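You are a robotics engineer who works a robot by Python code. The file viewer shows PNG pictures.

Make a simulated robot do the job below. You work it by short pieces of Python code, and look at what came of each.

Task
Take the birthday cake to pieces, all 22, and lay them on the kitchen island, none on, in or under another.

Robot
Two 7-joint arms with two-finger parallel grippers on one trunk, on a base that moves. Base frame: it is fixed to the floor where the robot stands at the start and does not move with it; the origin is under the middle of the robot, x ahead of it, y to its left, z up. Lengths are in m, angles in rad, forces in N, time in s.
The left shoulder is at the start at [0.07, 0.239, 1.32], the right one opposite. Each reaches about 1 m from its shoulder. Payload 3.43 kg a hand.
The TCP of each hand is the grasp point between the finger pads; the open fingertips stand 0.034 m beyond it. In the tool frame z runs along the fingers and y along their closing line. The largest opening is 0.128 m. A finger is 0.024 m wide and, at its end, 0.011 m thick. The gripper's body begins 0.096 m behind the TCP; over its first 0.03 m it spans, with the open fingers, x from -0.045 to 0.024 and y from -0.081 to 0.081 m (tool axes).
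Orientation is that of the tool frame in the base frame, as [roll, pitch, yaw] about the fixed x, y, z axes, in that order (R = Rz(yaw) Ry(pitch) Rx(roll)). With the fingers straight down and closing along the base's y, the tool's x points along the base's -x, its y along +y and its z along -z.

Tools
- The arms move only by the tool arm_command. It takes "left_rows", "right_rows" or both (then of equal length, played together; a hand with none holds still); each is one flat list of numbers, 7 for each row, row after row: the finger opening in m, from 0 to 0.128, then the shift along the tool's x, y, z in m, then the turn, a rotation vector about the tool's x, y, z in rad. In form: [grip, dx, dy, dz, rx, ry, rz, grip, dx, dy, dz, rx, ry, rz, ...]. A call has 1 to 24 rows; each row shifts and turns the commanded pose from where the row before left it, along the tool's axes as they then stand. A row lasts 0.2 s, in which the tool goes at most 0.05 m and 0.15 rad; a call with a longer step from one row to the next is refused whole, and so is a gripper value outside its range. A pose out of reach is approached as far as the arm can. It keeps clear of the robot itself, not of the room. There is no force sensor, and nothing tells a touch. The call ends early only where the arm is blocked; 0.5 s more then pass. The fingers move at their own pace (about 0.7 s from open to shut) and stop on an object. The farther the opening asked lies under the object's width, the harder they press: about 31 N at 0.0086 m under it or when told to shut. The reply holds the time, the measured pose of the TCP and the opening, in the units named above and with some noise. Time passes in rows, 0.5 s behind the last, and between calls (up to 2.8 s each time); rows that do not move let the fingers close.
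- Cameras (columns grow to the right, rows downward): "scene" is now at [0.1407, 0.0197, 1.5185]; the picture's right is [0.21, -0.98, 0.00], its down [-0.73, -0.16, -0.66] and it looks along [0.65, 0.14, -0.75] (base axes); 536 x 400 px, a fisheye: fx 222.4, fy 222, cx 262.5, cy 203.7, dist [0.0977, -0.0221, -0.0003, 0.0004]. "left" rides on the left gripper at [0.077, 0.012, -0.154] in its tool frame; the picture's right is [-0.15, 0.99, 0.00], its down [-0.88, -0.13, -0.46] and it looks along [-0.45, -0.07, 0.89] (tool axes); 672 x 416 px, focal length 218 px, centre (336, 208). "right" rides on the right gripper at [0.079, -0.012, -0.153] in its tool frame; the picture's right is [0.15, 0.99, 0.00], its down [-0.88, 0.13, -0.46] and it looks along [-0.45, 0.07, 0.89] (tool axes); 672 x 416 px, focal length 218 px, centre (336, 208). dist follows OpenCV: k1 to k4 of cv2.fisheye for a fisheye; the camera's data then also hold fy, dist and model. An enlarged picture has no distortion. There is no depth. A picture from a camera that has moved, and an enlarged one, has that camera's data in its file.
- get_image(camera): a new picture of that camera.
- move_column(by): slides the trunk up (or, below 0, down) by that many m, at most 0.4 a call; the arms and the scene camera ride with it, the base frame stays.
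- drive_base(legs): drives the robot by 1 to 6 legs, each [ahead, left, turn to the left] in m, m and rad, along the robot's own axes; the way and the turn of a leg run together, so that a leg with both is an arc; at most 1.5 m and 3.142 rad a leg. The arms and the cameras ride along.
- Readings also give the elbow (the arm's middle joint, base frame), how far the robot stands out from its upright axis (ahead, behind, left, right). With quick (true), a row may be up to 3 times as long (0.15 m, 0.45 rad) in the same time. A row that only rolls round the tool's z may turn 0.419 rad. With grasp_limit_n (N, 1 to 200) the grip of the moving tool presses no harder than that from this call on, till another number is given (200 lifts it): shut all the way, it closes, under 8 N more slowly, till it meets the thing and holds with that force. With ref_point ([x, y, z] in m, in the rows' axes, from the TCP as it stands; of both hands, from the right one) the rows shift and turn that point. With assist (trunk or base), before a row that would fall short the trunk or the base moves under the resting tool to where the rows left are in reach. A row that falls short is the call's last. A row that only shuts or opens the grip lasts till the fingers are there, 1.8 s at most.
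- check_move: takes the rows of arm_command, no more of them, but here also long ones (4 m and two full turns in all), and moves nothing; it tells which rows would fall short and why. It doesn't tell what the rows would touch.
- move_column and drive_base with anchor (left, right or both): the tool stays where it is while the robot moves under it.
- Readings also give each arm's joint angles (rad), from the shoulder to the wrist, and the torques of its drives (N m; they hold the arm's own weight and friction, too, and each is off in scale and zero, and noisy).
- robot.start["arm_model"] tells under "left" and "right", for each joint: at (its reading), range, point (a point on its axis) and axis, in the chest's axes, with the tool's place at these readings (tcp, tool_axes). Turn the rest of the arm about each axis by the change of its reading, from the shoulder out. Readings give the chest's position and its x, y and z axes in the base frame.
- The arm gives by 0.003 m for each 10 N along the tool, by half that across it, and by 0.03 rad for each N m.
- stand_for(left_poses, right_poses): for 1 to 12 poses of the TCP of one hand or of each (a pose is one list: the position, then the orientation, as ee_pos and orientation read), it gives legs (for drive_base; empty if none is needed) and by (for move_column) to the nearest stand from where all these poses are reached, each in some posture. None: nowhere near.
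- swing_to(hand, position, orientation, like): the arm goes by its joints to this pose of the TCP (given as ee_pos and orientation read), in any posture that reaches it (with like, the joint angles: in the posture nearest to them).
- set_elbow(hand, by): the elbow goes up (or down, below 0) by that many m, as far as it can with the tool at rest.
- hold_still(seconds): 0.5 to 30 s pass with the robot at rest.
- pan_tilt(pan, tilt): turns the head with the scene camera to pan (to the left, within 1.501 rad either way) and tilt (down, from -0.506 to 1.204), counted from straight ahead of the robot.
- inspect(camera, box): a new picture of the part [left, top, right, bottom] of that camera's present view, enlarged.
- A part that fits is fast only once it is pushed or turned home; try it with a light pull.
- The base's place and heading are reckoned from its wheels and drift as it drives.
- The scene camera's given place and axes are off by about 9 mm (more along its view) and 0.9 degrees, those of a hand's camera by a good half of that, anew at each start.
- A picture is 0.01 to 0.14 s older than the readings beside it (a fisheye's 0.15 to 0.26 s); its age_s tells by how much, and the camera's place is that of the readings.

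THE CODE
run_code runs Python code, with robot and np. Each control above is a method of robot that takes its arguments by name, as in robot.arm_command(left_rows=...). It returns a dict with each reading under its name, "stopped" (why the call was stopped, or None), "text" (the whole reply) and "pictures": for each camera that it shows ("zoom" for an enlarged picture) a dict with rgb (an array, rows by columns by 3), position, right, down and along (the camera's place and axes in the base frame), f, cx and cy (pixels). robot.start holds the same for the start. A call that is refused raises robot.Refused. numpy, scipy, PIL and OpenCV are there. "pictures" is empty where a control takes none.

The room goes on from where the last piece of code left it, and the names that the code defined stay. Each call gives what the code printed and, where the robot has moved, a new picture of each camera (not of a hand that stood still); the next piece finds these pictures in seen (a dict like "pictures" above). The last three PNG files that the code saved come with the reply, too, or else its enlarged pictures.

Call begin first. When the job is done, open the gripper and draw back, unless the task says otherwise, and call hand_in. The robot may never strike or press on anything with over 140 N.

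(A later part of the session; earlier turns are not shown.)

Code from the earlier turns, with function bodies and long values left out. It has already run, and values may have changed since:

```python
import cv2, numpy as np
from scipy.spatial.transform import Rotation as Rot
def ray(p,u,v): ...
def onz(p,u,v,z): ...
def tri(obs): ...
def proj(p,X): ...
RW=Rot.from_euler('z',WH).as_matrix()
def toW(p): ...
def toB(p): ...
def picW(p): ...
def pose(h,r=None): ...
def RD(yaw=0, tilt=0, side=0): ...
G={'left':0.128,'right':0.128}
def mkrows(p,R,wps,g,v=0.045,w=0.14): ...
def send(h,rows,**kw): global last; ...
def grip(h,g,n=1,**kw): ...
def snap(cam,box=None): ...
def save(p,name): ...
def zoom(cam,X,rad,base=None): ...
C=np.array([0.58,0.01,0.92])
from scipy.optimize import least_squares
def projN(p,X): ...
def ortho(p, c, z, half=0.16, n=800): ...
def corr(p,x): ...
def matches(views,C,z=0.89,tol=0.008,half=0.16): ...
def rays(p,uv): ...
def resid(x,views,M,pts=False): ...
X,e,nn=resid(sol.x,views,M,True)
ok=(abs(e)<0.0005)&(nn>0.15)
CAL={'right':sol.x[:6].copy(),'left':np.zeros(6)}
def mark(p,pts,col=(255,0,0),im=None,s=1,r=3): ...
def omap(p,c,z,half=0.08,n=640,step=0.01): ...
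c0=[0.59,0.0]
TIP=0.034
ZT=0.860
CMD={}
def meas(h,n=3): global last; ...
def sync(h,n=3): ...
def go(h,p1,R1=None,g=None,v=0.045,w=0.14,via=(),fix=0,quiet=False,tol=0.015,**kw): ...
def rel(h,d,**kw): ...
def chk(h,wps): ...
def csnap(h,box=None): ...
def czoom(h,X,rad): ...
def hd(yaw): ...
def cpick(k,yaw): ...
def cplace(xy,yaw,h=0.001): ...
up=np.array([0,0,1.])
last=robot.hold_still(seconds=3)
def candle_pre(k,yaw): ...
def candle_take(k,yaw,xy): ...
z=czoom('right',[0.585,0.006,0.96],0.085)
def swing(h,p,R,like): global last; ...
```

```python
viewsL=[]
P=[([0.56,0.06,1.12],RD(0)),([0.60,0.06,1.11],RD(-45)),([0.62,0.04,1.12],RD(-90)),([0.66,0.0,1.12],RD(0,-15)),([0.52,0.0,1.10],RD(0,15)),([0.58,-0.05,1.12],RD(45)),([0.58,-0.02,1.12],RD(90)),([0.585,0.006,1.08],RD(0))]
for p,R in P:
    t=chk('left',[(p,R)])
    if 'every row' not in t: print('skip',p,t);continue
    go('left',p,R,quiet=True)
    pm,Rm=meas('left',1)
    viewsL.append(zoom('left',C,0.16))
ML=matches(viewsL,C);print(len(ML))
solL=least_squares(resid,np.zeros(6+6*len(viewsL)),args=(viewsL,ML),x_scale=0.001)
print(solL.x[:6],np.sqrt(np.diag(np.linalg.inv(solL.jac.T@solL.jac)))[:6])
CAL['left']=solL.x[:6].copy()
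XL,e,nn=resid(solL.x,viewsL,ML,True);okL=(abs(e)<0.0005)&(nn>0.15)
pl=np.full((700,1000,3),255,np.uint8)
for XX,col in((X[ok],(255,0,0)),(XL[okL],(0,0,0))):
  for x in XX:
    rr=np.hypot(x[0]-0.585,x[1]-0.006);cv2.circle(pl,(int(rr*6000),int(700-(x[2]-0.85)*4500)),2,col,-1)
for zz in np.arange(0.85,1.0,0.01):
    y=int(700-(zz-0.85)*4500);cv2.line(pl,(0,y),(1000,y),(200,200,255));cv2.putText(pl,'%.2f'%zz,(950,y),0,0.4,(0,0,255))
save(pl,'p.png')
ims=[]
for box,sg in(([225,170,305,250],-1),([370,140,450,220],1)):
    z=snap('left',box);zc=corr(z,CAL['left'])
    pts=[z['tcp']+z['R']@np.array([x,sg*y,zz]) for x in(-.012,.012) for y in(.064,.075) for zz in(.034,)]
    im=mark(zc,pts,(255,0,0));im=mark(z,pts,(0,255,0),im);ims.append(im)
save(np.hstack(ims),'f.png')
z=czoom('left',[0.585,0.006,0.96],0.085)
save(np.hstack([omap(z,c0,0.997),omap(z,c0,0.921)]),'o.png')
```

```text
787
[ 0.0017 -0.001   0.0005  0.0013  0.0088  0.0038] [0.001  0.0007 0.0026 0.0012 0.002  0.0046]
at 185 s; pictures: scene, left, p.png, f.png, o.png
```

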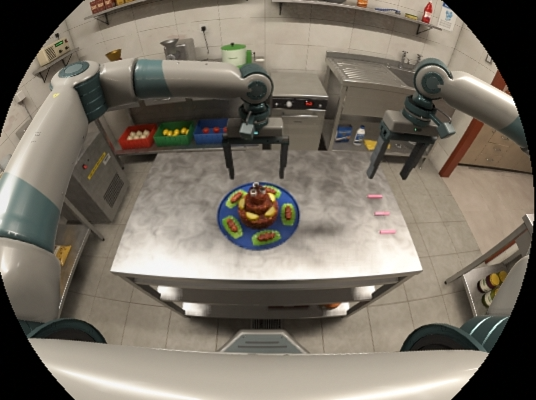

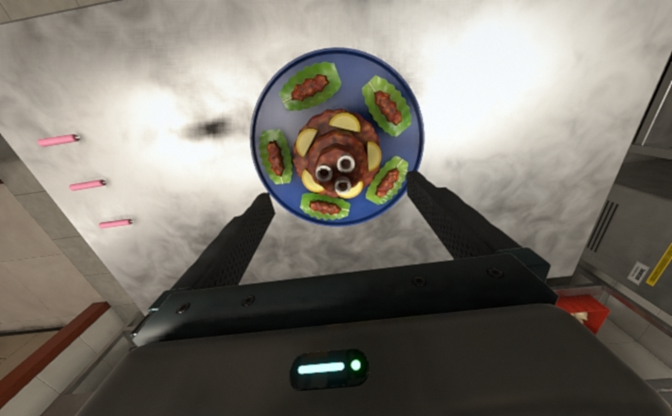

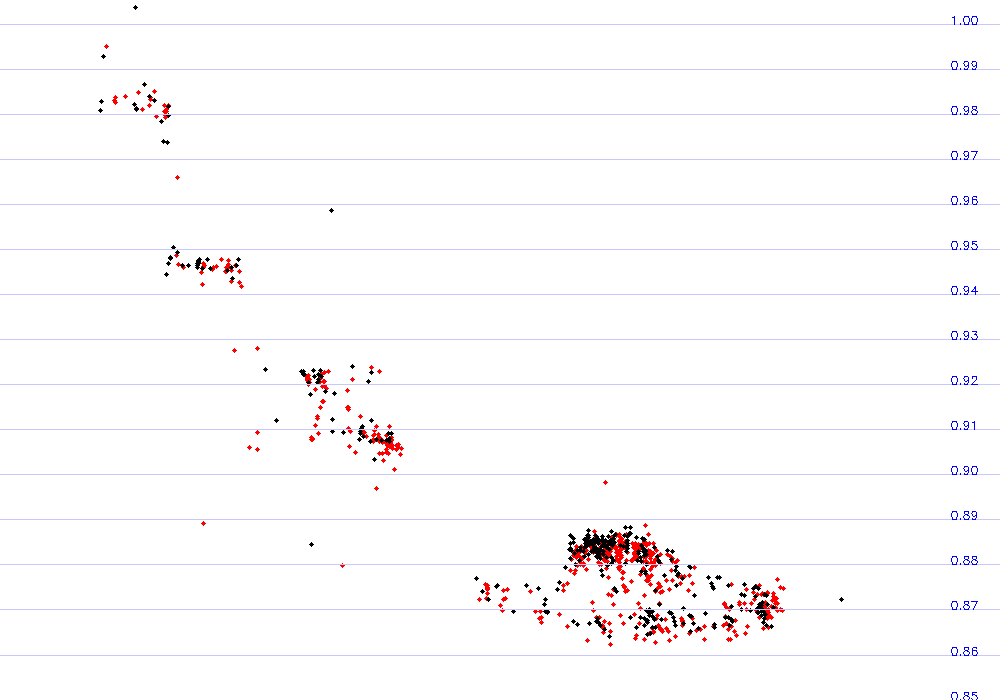

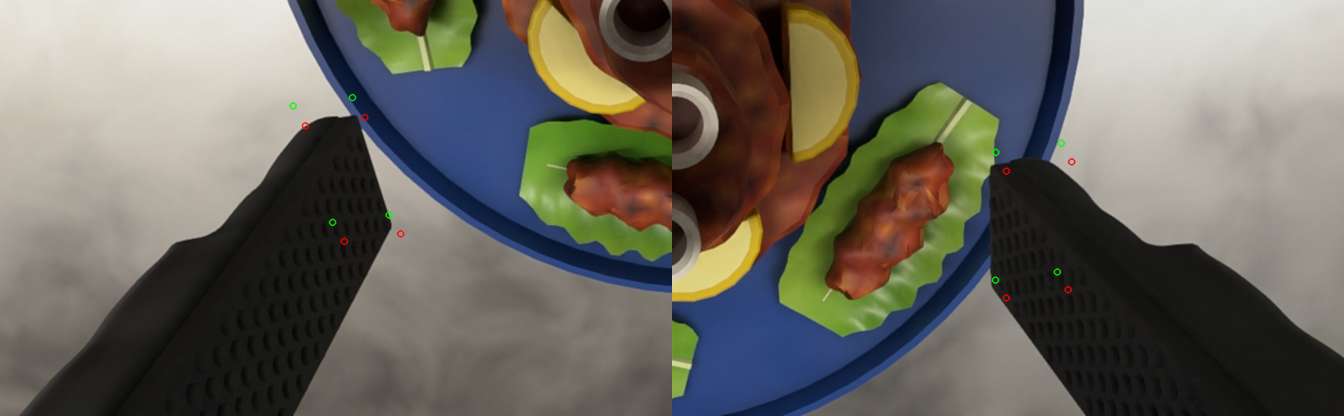

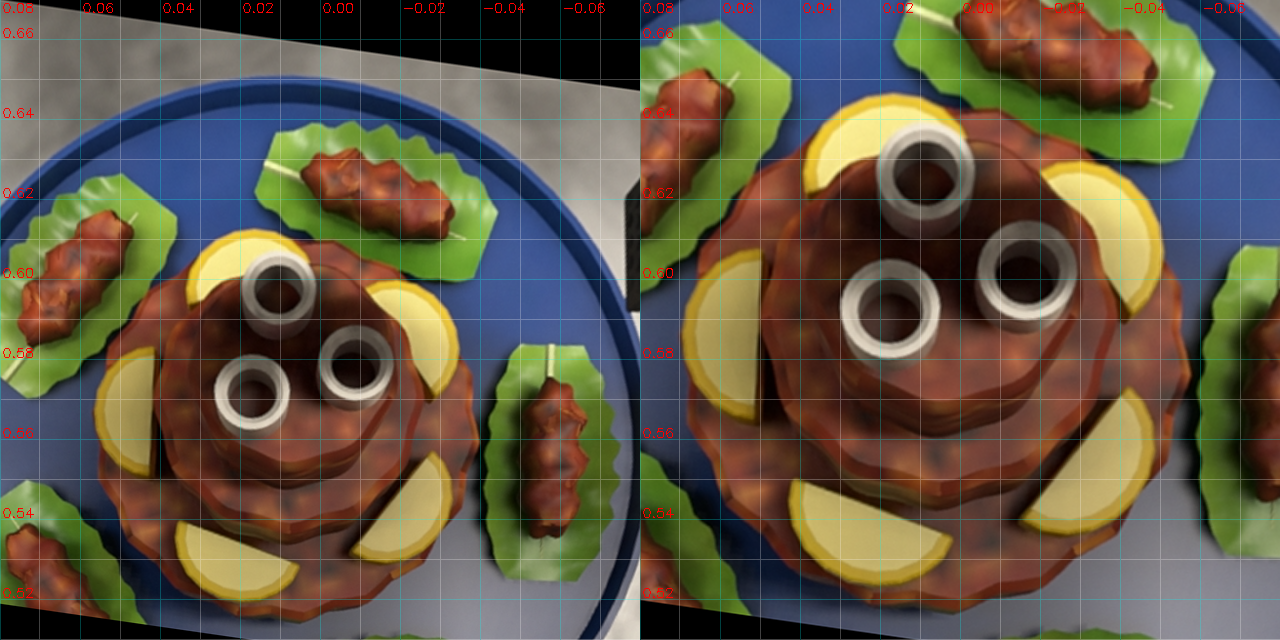

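```python
OFF={'left':np.array([0.0007,-0.0015,0]),'right':np.zeros(3)}
def tip(h,xy,z,R): return np.r_[xy[0],xy[1],z]-R@(np.array([0,0,TIP])+OFF[h])
R=RD(0)
p=tip('left',(0.585,0.006),0.954,R)
go('left',p+0.05*up,R,g=0.08,fix=1)
go('left',p,R,v=0.015,fix=1)
print(grip('left',0.0,n=2,grasp_limit_n=10))
s1=snap('scene',[225,170,295,240])
rel('left',[0,0,0.008],v=0.003)
print(last['left_joint torques'])
s2=snap('scene',[225,170,295,240])
save(np.hstack([s1['rgb'],s2['rgb']]),'s.png')
save(czoom('right',[0.585,0.006,0.95],0.07),'z.png')
```

```text
left at [0.5846 0.0088 1.0374] err 0.0018 0.006 grip 0.0799
left at [0.5861 0.0064 0.9901] err 0.0024 0.006 grip 0.0799
0.0575
left at [0.5876 0.0066 0.9977] err 0.0027 0.005 grip 0.0575
[23.09, 0.32, 7.01, 0.21, 0.26, 0.21, 0.25]
at 195 s; pictures: scene, left, s.png, z.png
```

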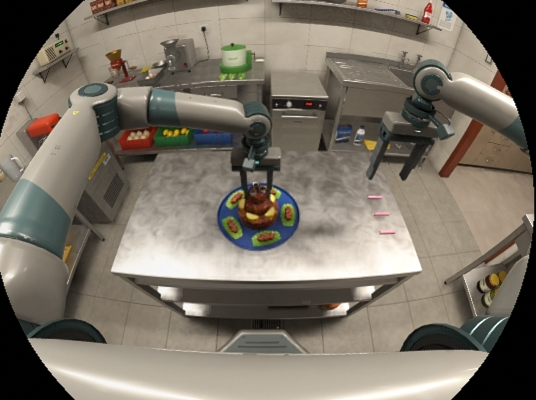

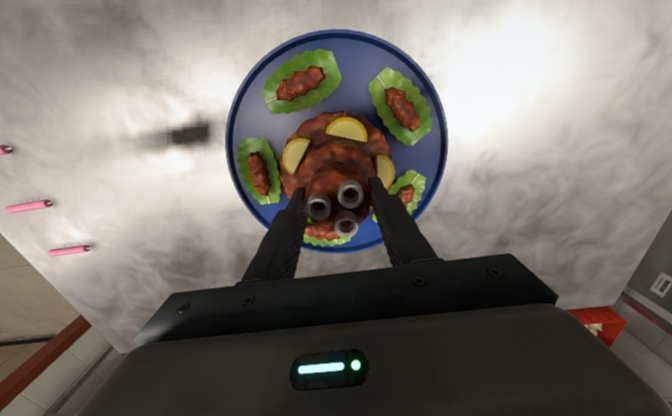

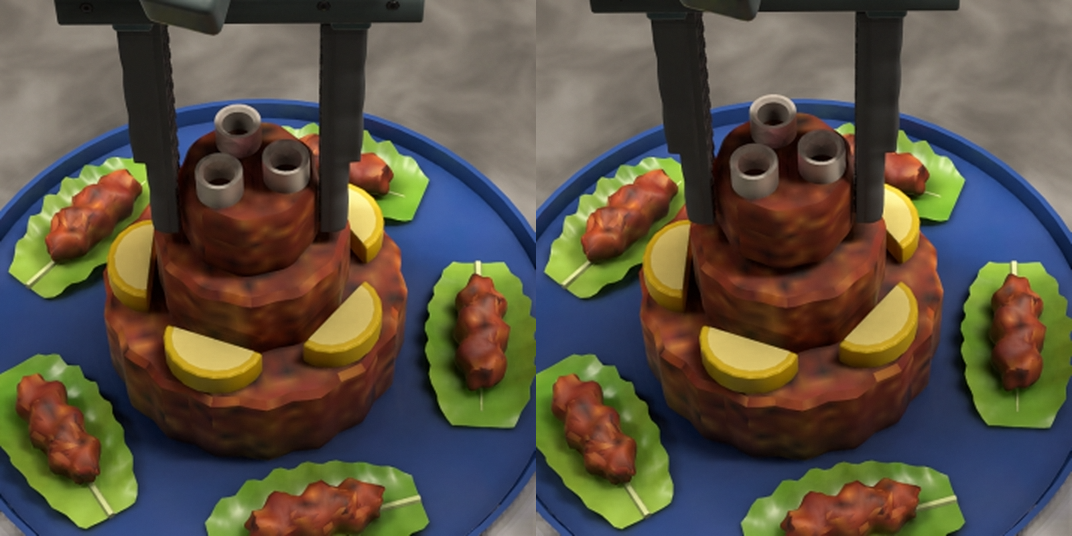

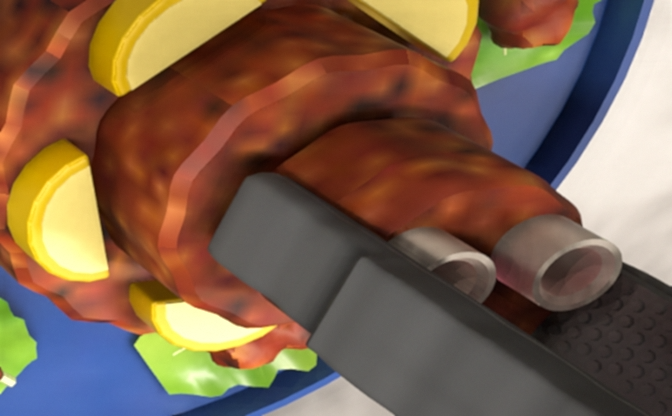

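```python
rel('left',[0,0,0.03],v=0.008)
rel('left',[0,0,0.04],v=0.02)
s1=snap('scene',[225,160,295,230]);save(s1,'s.png')
save(czoom('right',[0.585,0.006,0.98],0.09),'z.png')
pc=csnap('left');print(onz(pc,636,100,ZT))
```

```text
left at [0.5854 0.0072 1.0263] err 0.0005 0.005 grip 0.0575
left at [0.5859 0.0063 1.0661] err 0.0012 0.005 grip 0.0575
[0.5739 0.4586 0.86  ]
at 197 s; pictures: scene, left, s.png, z.png
```

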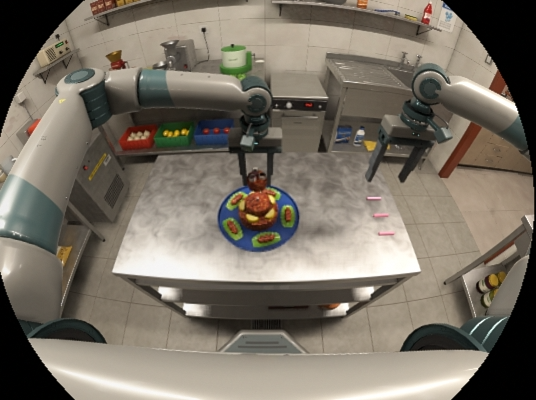

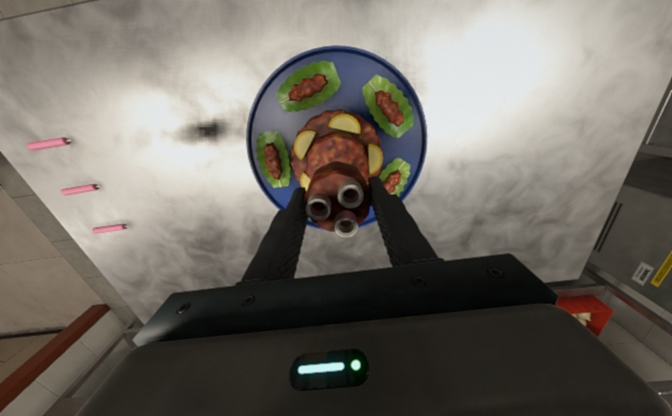

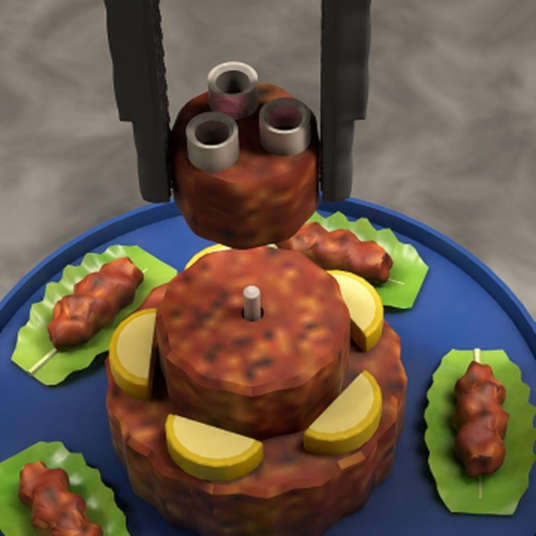

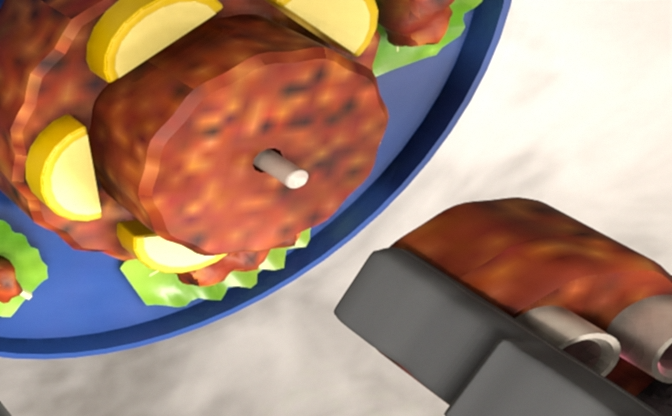

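```python
def touchdown(h,zmin,step=0.001,thr=0.0013,verbose=True):
    # lower in small steps until the measured height lags (light contact) or TCP reaches zmin
    p0=meas(h,3)[0];off=p0[2]-CMD[h][0][2];log=[]
    while CMD[h][0][2]>zmin+1e-5:
        d=min(step,CMD[h][0][2]-zmin)
        p,R=CMD[h];send(h,[[G[h],*(R.T@np.array([0,0,-d])),0,0,0]]);CMD[h]=(p-d*up,R)
        lag=pose(h)[0][2]-off-CMD[h][0][2]
        if lag>thr*0.7: lag=meas(h,2)[0][2]-off-CMD[h][0][2]
        log.append((round(CMD[h][0][2]-TIP,4),round(lag,4)))
        if lag>thr:break
    if verbose:print([(float(a),float(b)) for a,b in log])
    return lag
R=RD(0);p=tip('left',(0.60,0.44),ZT+0.013,R)
go('left',p+0.04*up,R,via=[(np.r_[p[:2],1.06],R)],v=0.035)
go('left',p,R,v=0.012,fix=1)
lag=touchdown('left',ZT+0.003+TIP)
```

```text
left at [0.5989 0.4431 0.947 ] err 0.0024 0.005 grip 0.0575
left at [0.6006 0.4398 0.9067] err 0.0017 0.007 grip 0.0575
[(0.872, 0.0012), (0.871, 0.0022)]
at 209 s; pictures: scene, left
```

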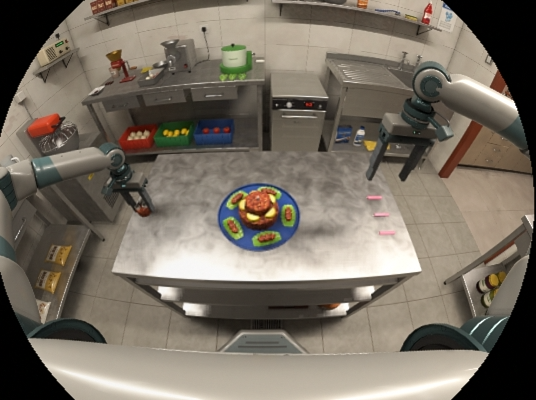

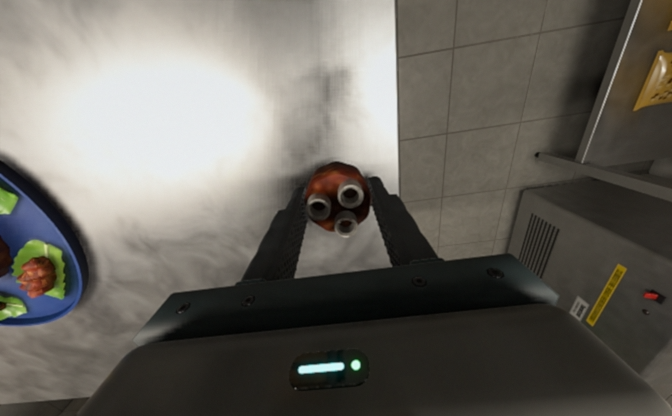

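```python
pc=csnap('left');print(onz(pc,395,2,ZT),onz(pc,399,190,ZT))
print(meas('left')[0],CMD['left'][0],last['left_joint torques'])
s1=snap('scene',[120,180,170,230])
lag=touchdown('left',CMD['left'][0][2]-0.002,thr=0.003)
print(last['left_joint torques'])
s2=snap('scene',[120,180,170,230])
save(np.hstack([s1['rgb'],s2['rgb']]),'s.png')
```

```text
[0.4675 0.4994 0.86  ] [0.6091 0.4998 0.86  ]
[0.6008 0.4421 0.9065] [0.6007 0.4415 0.905 ] [18.1, 0.48, 6.53, 1.2, 0.23, 0.29, 0.17]
[(0.87, -0.0012), (0.869, -0.0003)]
[17.67, 0.07, 6.72, 0.85, 0.18, 0.43, 0.22]
at 213 s; pictures: scene, s.png
```

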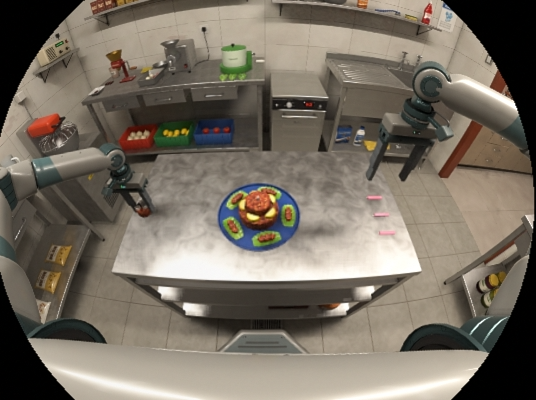

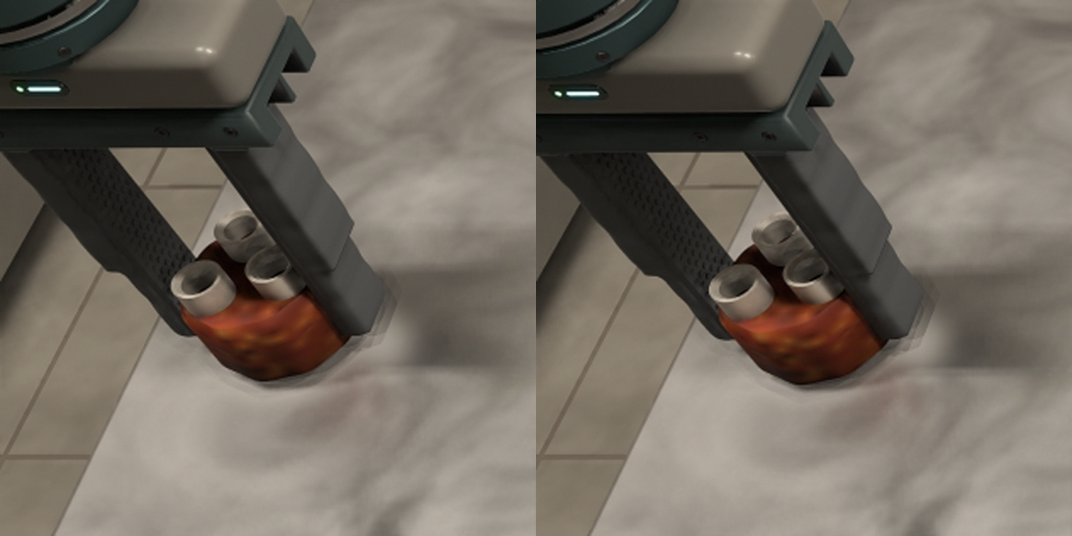

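```python
rel('left',[0,0,0.006],v=0.006,quiet=True);rel('left',[0,-0.015,0],v=0.008,quiet=True)
rel('left',[0,0,-0.004],v=0.004)
def touchdown(h,zmin,step=0.001,thr=0.0022,verbose=True):
    p0=meas(h,3)[0];off=p0[2]-CMD[h][0][2];log=[];lag=0
    while CMD[h][0][2]>zmin+1e-5:
        d=min(step,CMD[h][0][2]-zmin)
        p,R=CMD[h];send(h,[[G[h],*(R.T@np.array([0,0,-d])),0,0,0]]);CMD[h]=(p-d*up,R)
        zz=pose(h)[0][2];lag=zz-off-CMD[h][0][2]
        if lag>thr*0.7: zz=meas(h,2)[0][2];lag=zz-off-CMD[h][0][2]
        log.append((round(zz-TIP,4),round(lag,4),last[h+'_joint torques'][0]))
        if lag>thr:break
    if verbose:print([(float(a),float(b),c) for a,b,c in log])
    return lag
touchdown('left',ZT+0.003+TIP)
```

```text
left at [0.5997 0.4263 0.9055] err 0.0012 0.007 grip 0.0575
[(0.8714, 0.001, 17.89), (0.8696, 0.0002, 17.68), (0.8682, -0.0002, 17.69), (0.868, 0.0006, 17.37), (0.8673, 0.0009, 17.46), (0.8672, 0.0018, 16.83), (0.8672, 0.0028, 14.68)]
at 222 s; pictures: scene, left
```

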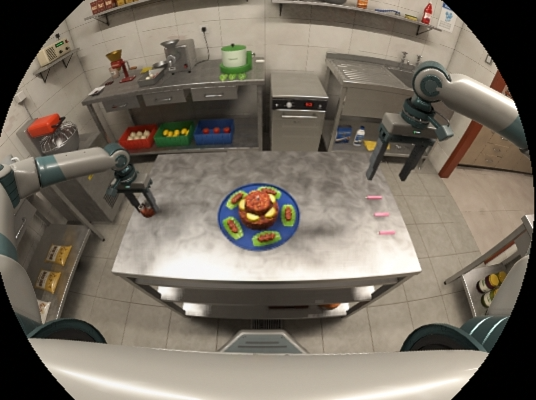

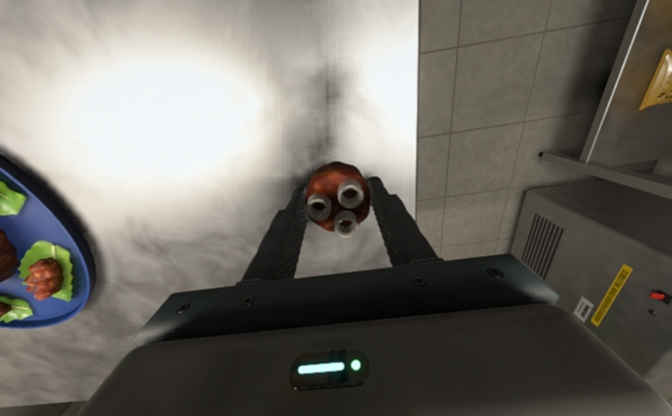

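```python
rel('left',[0,0,0.002],quiet=True)
grip('left',0.064,n=2);grip('left',0.08,n=2)
rel('left',[0,0,0.06],v=0.02,quiet=True)
go('left',[0.64,0.02,1.06],RD(0),g=0.115,via=[([0.6,0.42,1.06],RD(0))],fix=1)
za=czoom('left',[0.585,0.006,0.95],0.07)
go('left',[0.585,0.0075,1.04],RD(0),fix=1)
zb=czoom('left',[0.585,0.006,0.95],0.07)
zc=czoom('right',[0.585,0.006,0.95],0.06)
save(np.vstack([np.hstack([za['rgb'],zb['rgb']]),np.hstack([zc['rgb'],zc['rgb']*0])]),'z.png');save(omap(za,c0,0.947),'o.png')
```

```text
left at [0.6395 0.021  1.0602] err 0.0011 0.005 grip 0.1154
left at [0.5848 0.0082 1.0399] err 0.0007 0.007 grip 0.1154
at 234 s; pictures: scene, left, z.png, o.png
```

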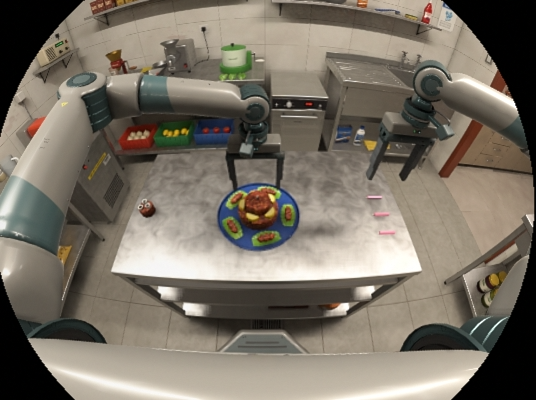

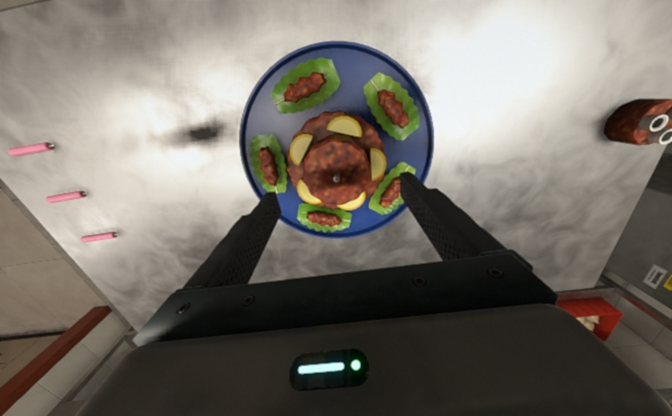

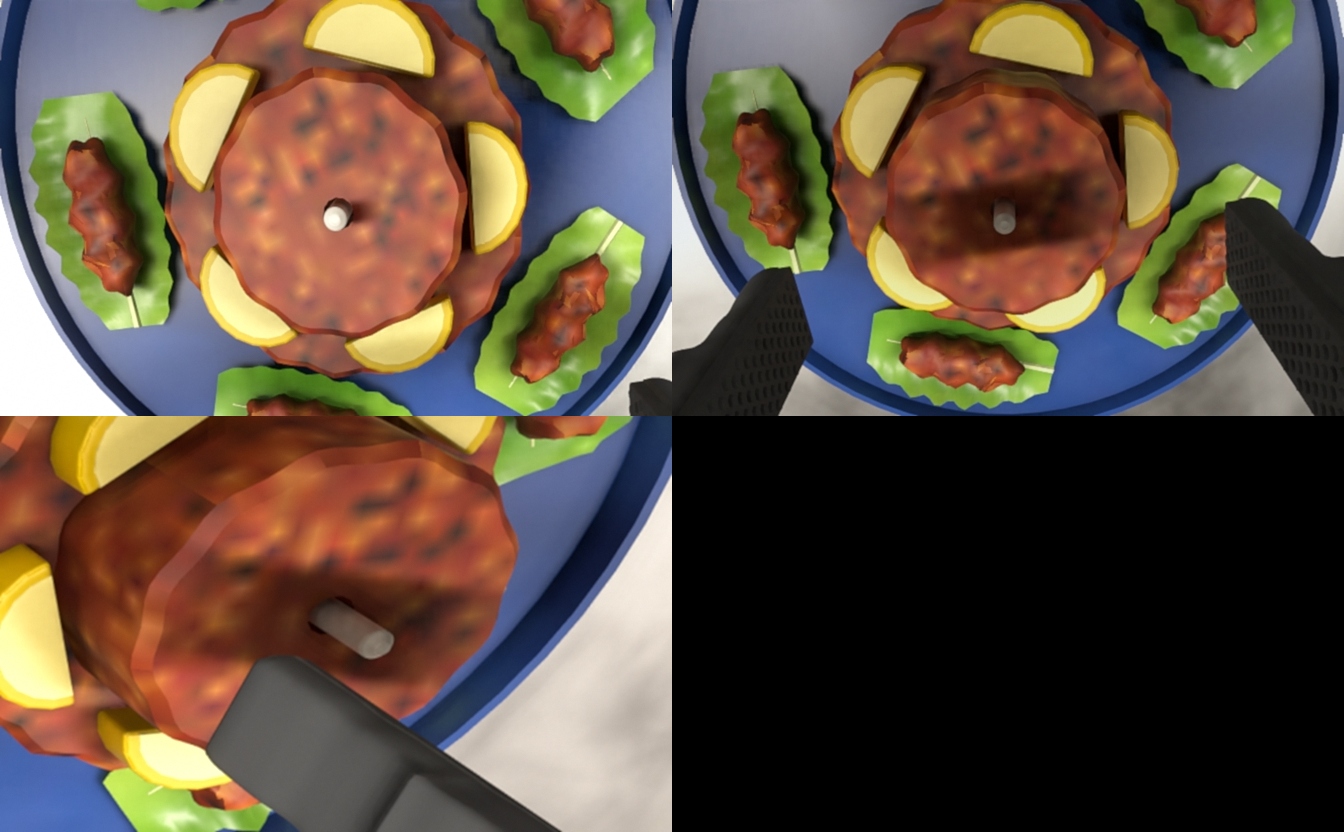

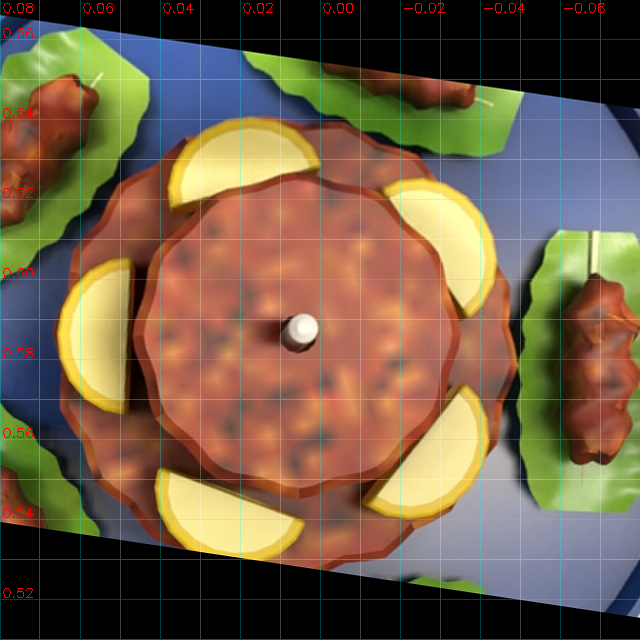

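```python
R=RD(0);p=tip('left',(0.586,0.0057),0.9262,R)
go('left',p+0.035*up,R,g=0.10,v=0.02,fix=1)
go('left',p,R,v=0.01,fix=2)
print(grip('left',0.0,n=2,grasp_limit_n=15))
s1=snap('scene',[225,170,295,240]);print(last['left_joint torques'],pose('left')[0])
rel('left',[0,0,0.012],v=0.003)
print(last['left_joint torques'])
s2=snap('scene',[225,170,295,240])
save(np.hstack([s1['rgb'],s2['rgb']]),'s.png')
```

```text
left at [0.5863 0.0077 0.995 ] err 0.0007 0.007 grip 0.1002
left at [0.5867 0.0076 0.9602] err 0.0004 0.003 grip 0.1002
0.0812
[21.91, 0.53, 6.52, 1.22, 0.12, 0.42, 0.33] [0.5869 0.0077 0.9604]
left at [0.5882 0.0057 0.9733] err 0.0024 0.007 grip 0.0812
[23.1, 0.62, 7.48, 0.37, 0.29, 0.28, 0.14]
at 245 s; pictures: scene, left, s.png
```

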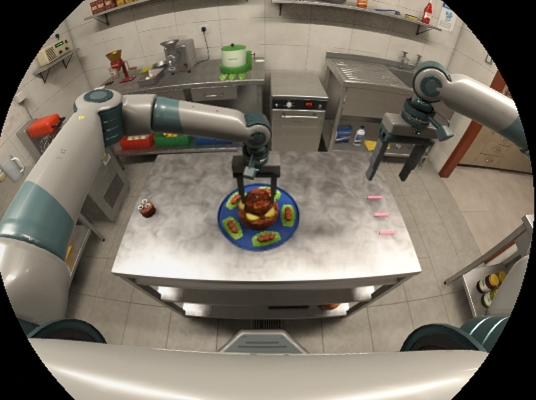

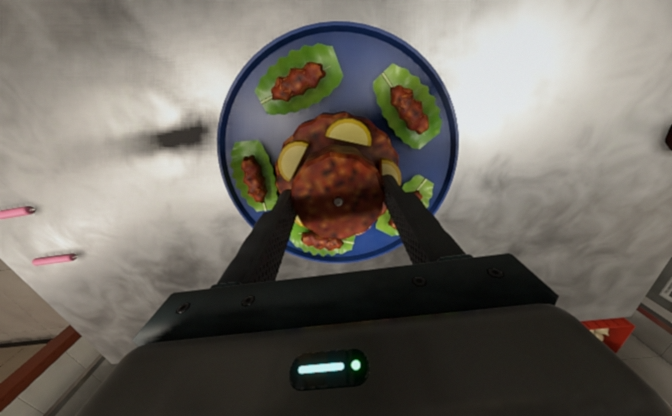

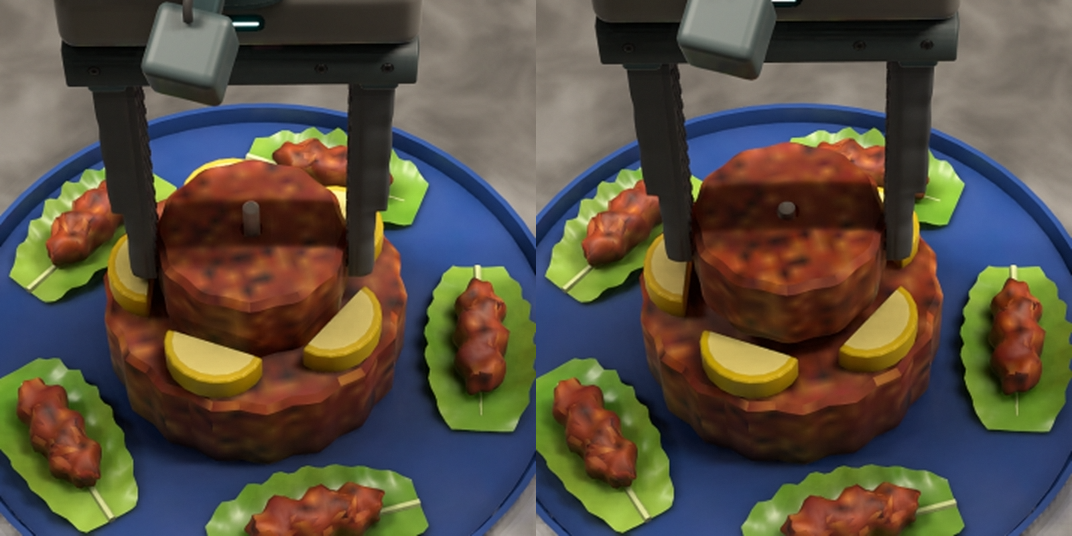

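```python
rel('left',[-0.0005,0.001,0.02],v=0.004)
s1=snap('scene',[225,165,295,235])
rel('left',[0,0,0.035],v=0.005)
rel('left',[0,0,0.02],v=0.01)
s2=snap('scene',[225,165,295,235])
save(np.hstack([s1['rgb'],s2['rgb']]),'s.png')
save(czoom('right',[0.585,0.006,0.94],0.08),'z.png')
```

```text
left at [0.5861 0.0088 0.9924] err 0.0006 0.007 grip 0.0812
left at [0.5847 0.0093 1.0263] err 0.0021 0.007 grip 0.0812
left at [0.5863 0.0096 1.0463] err 0.0017 0.007 grip 0.0812
at 251 s; pictures: scene, left, s.png, z.png
```

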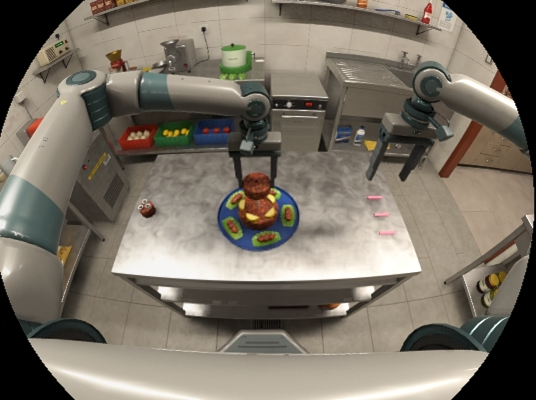

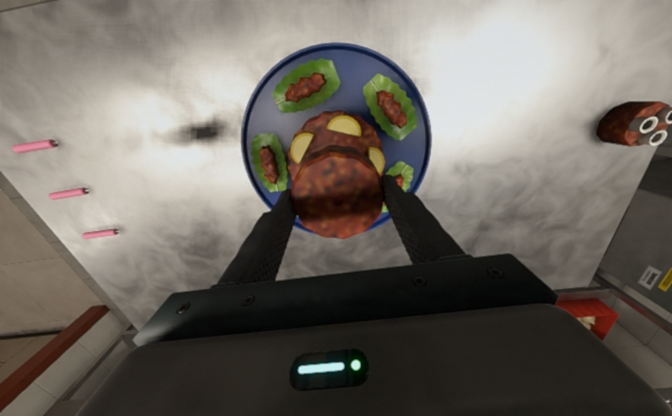

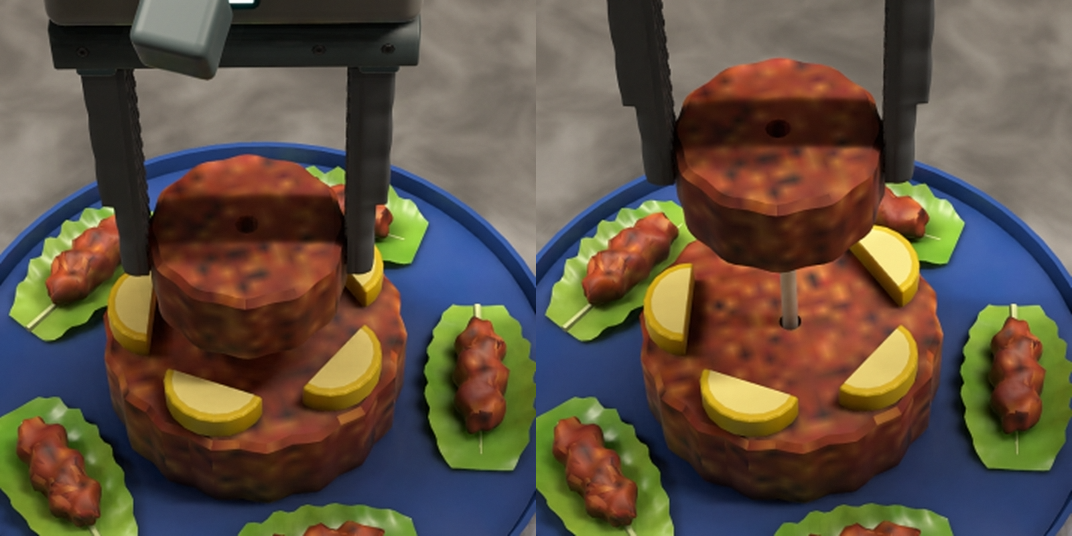

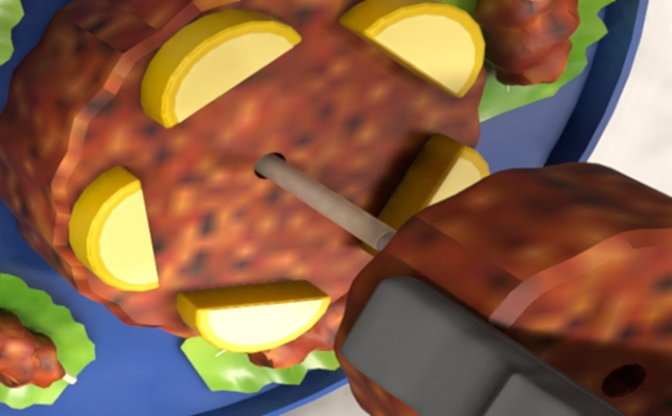

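```python
R=RD(0);p=tip('left',(0.715,0.385),ZT+0.022,R)
go('left',p+0.04*up,R,via=[(np.r_[p[:2],1.045],R)],v=0.03)
go('left',p,R,v=0.012,fix=1)
lag=touchdown('left',ZT+0.011+TIP)
if lag>0.002:
    rel('left',[0,0,0.002],quiet=True)
    grip('left',0.087,n=2);grip('left',0.105,n=2)
    rel('left',[0,0,0.06],v=0.02,quiet=True)
    go('left',[0.655,0.02,1.05],RD(0),via=[([0.70,0.38,1.05],RD(0))],fix=1)
    za=czoom('left',[0.585,0.006,0.92],0.08)
    save(omap(za,c0,0.922,0.08,960),'o.png')
```

```text
left at [0.7135 0.3867 0.9548] err 0.0025 0.004 grip 0.0812
left at [0.7156 0.3866 0.9172] err 0.0012 0.008 grip 0.0812
[(0.8816, -0.0005, 22.85), (0.881, -0.0001, 23.0), (0.8796, -0.0005, 23.19), (0.8792, 0.0001, 22.71), (0.8782, 0.0001, 23.21), (0.8773, 0.0002, 22.85), (0.8771, 0.001, 22.89), (0.8769, 0.0018, 21.21), (0.8768, 0.0027, 20.22)]
left at [0.6547 0.0195 1.0491] err 0.0011 0.007 grip 0.1049
at 275 s; pictures: scene, left, o.png
```

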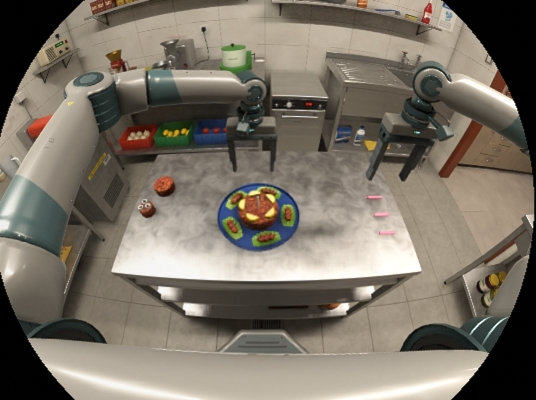

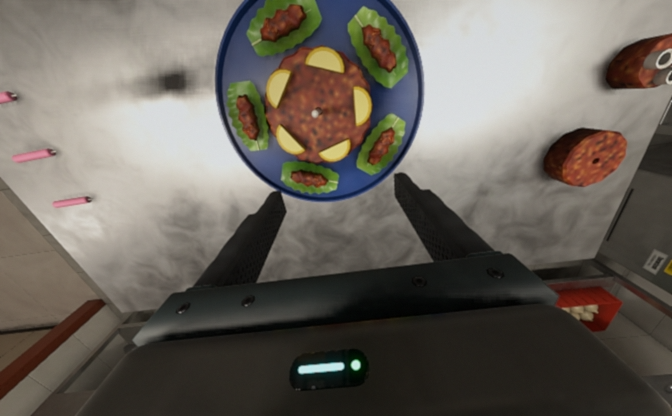

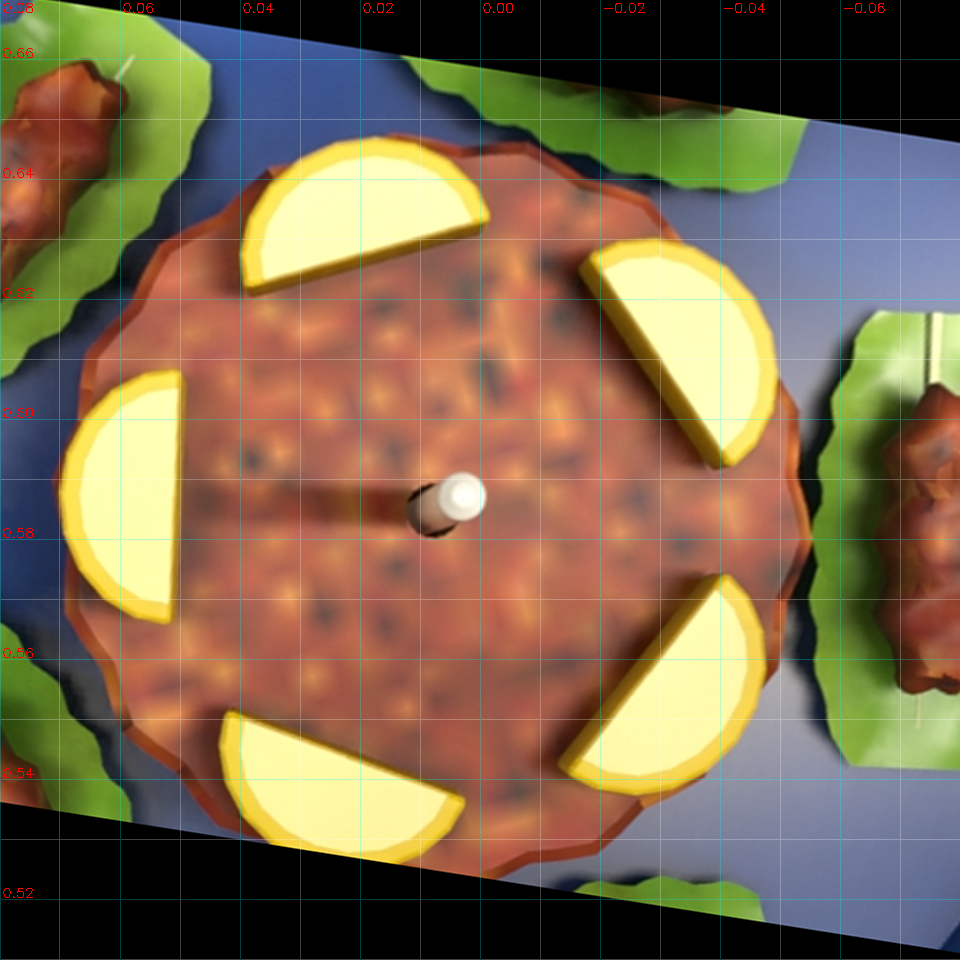

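```python
cc=np.array([0.586,0.006])
def lem(a,b):
    a=np.array([0.67-a[1]/6000,0.08-a[0]/6000]);b=np.array([0.67-b[1]/6000,0.08-b[0]/6000])
    m=(a+b)/2;t=(b-a)/np.linalg.norm(b-a);n=np.array([-t[1],t[0]]);n*=np.sign(n@(m-cc))
    yaw=(np.degrees(np.arctan2(t[1],t[0]))+90)%180-90
    return m+0.0102*n,yaw
LEM=[lem((171,623),(180,371)),lem((464,802),(227,712)),lem((590,261),(733,463)),lem((727,575),(566,771)),lem((248,287),(489,216))]
print(LEM)
ZS=0.992
def pick(h,xy,yaw,z,op,F,wr,look=True):
    R=RD(yaw);p=tip(h,xy,z,R)
    p0=CMD[h][0]
    go(h,np.r_[p[:2],ZS+TIP],R,g=op,via=[(np.r_[p0[:2],max(p0[2],ZS+TIP)],None)],quiet=True)
    go(h,p+0.025*up,R,v=0.025,fix=1,quiet=True)
    go(h,p,R,v=0.008,fix=1,quiet=True)
    a=czoom(h,np.r_[xy,z+0.005],0.05)
    pm=meas(h,2)[0]
    w=grip(h,0.0,n=2,grasp_limit_n=F)
    print('pick at',pm,'err',pm-p,'w',w)
    if not wr[0]<w<wr[1]: save(a,'z.png');raise RuntimeError('odd width')
    rel(h,[0,0,0.02],v=0.007,quiet=True)
    go(h,np.r_[p[:2],ZS+TIP],R,v=0.03,quiet=True)
    b=czoom(h,np.r_[xy,ZS+0.005],0.05)
    w2=last[h+'_grip_width'];print('lifted w',w2)
    if abs(w2-w)>0.003: save(np.hstack([a['rgb'],b['rgb']]),'z.png');raise RuntimeError('slipped')
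    return a,b,pm[2]-TIP
a,b,zg=pick('left',*LEM[0],0.9115,0.036,8,(0.015,0.025))
save(np.hstack([a['rgb'],b['rgb']]),'z.png')
```

```text
[(array([0.5875, 0.0609]), np.float64(-2.045408488887233)), (array([0.5343, 0.026 ]), np.float64(69.20588504449634)), (array([ 0.6156, -0.0386]), np.float64(35.2954706787948)), (array([ 0.5514, -0.0356]), np.float64(-39.40066066347947)), (array([0.6379, 0.0215]), np.float64(-73.58472032380058))]
pick at [0.5878 0.0626 0.946 ] err [-0.0005  0.0002  0.0005] w 0.0192
lifted w 0.0192
at 291 s; pictures: scene, left, z.png
```

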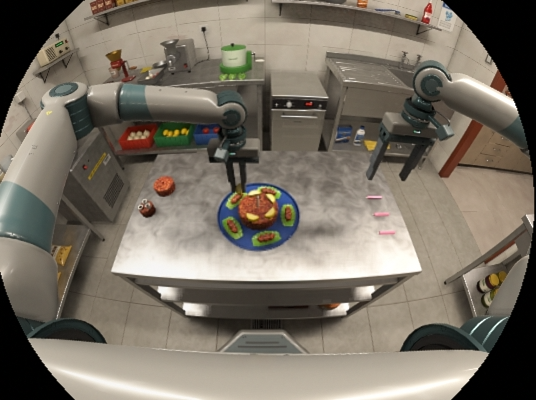

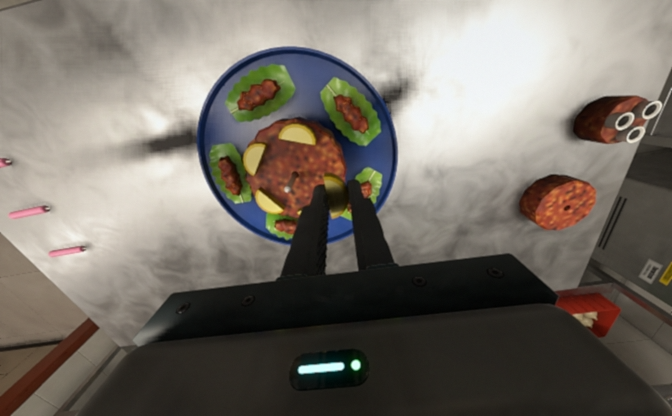

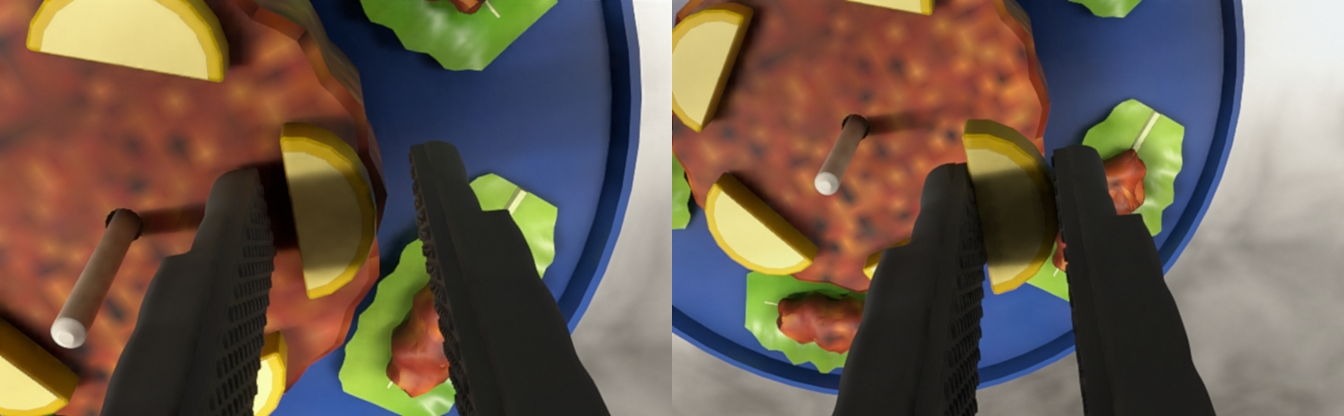

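```python
def place(h,xy,yaw,dz,op,zend=0.95):
    # dz: expected height of the fingertips over the island when the thing rests
    R=RD(yaw);p=tip(h,xy,ZT+dz+0.003,R)
    w0=last[h+'_grip_width']
    go(h,p+0.03*up,R,via=[(np.r_[p[:2],ZS+TIP],R)],v=0.035,quiet=True)
    go(h,p,R,v=0.012,fix=1,quiet=True)
    w=last[h+'_grip_width']
    if abs(w-w0)>0.003: raise RuntimeError('grip changed %f %f'%(w0,w))
    lag=touchdown(h,ZT+dz-0.0012+TIP,thr=0.0022)
    grip(h,w+0.005,n=2);grip(h,op,n=2)
    a=czoom(h,np.r_[xy,ZT+0.008],0.05)
    rel(h,[0,0,0.025],v=0.01,quiet=True)
    go(h,np.r_[p[:2],zend+TIP],R,v=0.035,quiet=True)
    return a
LY=[0.43,0.37,0.31,0.25,0.19]
c=place('left',(0.43,LY[0]),0,zg-0.9092,0.036)
a,b,zg=pick('left',*LEM[1],0.9115,0.036,8,(0.015,0.025))
d=place('left',(0.43,LY[1]),0,zg-0.9092,0.036)
save(np.vstack([np.hstack([c['rgb'],a['rgb']]),np.hstack([b['rgb'],d['rgb']])]),'z.png')
```

```text
[(0.8648, -0.0003, 10.72), (0.8634, -0.0007, 10.68), (0.8628, -0.0003, 10.73), (0.8623, 0.0002, 10.12), (0.8623, 0.0004, 9.38)]
pick at [0.5323 0.0275 0.9454] err [-0.0008  0.0003 -0.0001] w 0.0193
lifted w 0.0193
[(0.8646, 0.0019, 12.5), (0.8623, 0.0006, 12.01), (0.8614, 0.0007, 11.93), (0.8612, 0.0015, 11.8), (0.8611, 0.0016, 11.62)]
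at 338 s; pictures: scene, left, z.png
```

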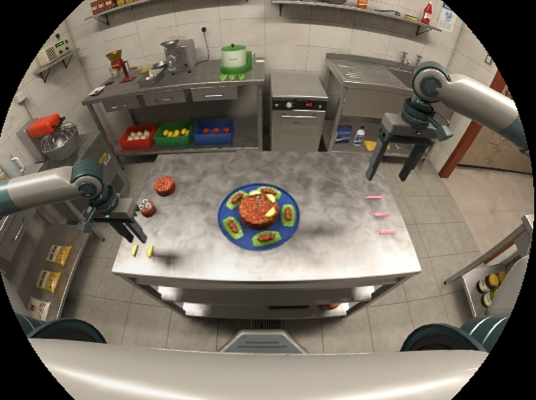

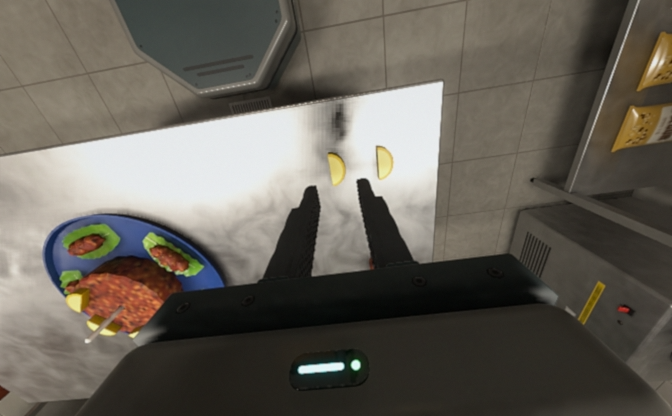

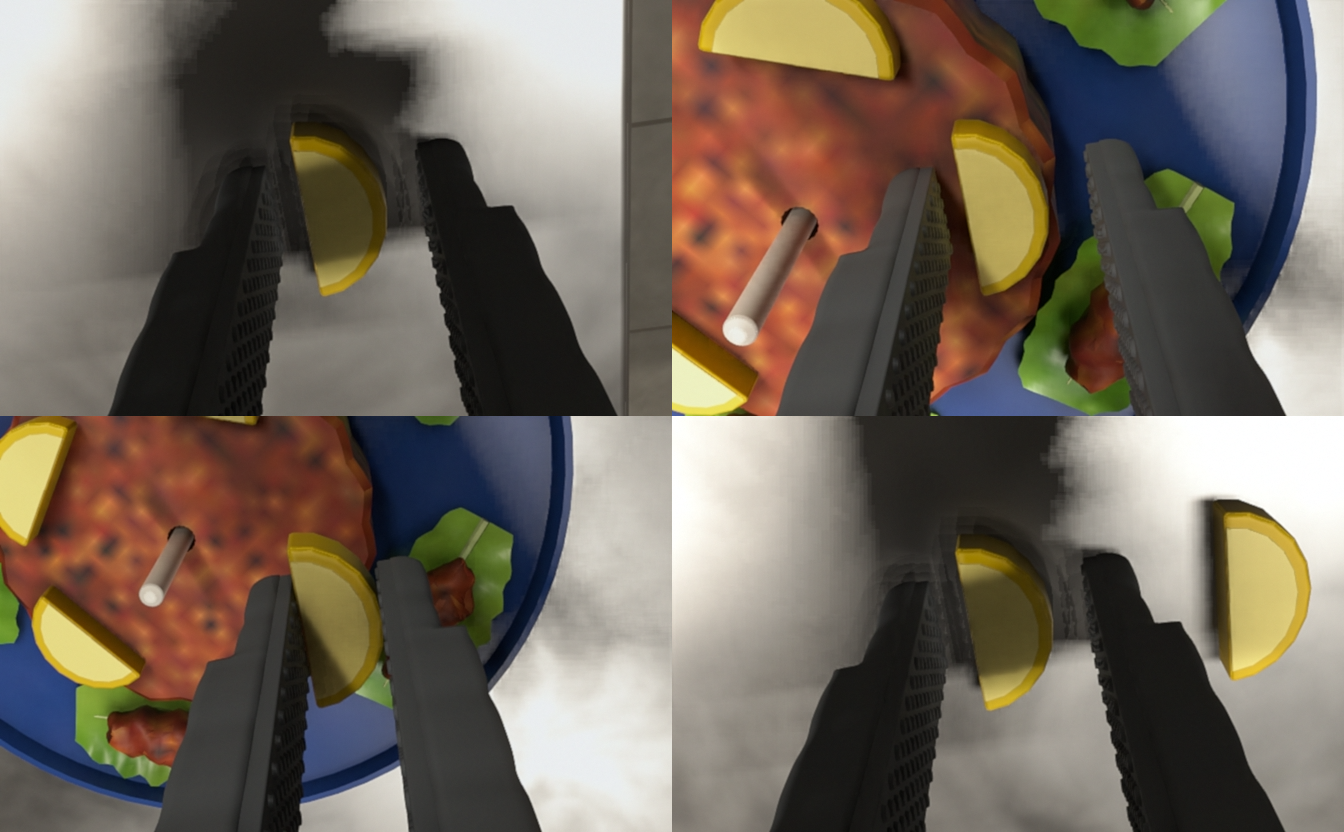

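```python
ims=[]
for i in (2,3,4):
    a,b,zg=pick('left',*LEM[i],0.9115,0.036,8,(0.015,0.025))
    d=place('left',(0.43,LY[i]),0,zg-0.9092,0.036)
    ims.append(np.hstack([a['rgb'],d['rgb']]))
save(np.vstack(ims),'z.png')
```

```text
pick at [ 0.6154 -0.0374  0.9468] err [ 0.0001 -0.0004  0.0013] w 0.0194
lifted w 0.0194
[(0.8667, 0.0017, 13.11), (0.8659, 0.0019, 13.62), (0.8627, -0.0003, 13.14), (0.8625, 0.0005, 13.44), (0.8627, 0.0009, 13.61)]
pick at [ 0.5538 -0.0344  0.9455] err [0.0009 0.0005 0.    ] w 0.0196
lifted w 0.0196
[(0.8635, -0.0024, 15.16), (0.8632, -0.0017, 14.4), (0.863, -0.0009, 14.78), (0.8613, -0.0016, 14.79), (0.8615, -0.0012, 15.63)]
pick at [0.6412 0.0219 0.9445] err [ 0.0017  0.0007 -0.001 ] w 0.0192
lifted w 0.0192
[(0.864, 0.0004, 15.9), (0.8631, 0.0005, 15.45), (0.862, 0.0004, 15.74), (0.8609, 0.0003, 16.61), (0.8611, 0.0007, 16.46)]
at 430 s; pictures: scene, left, z.png
```

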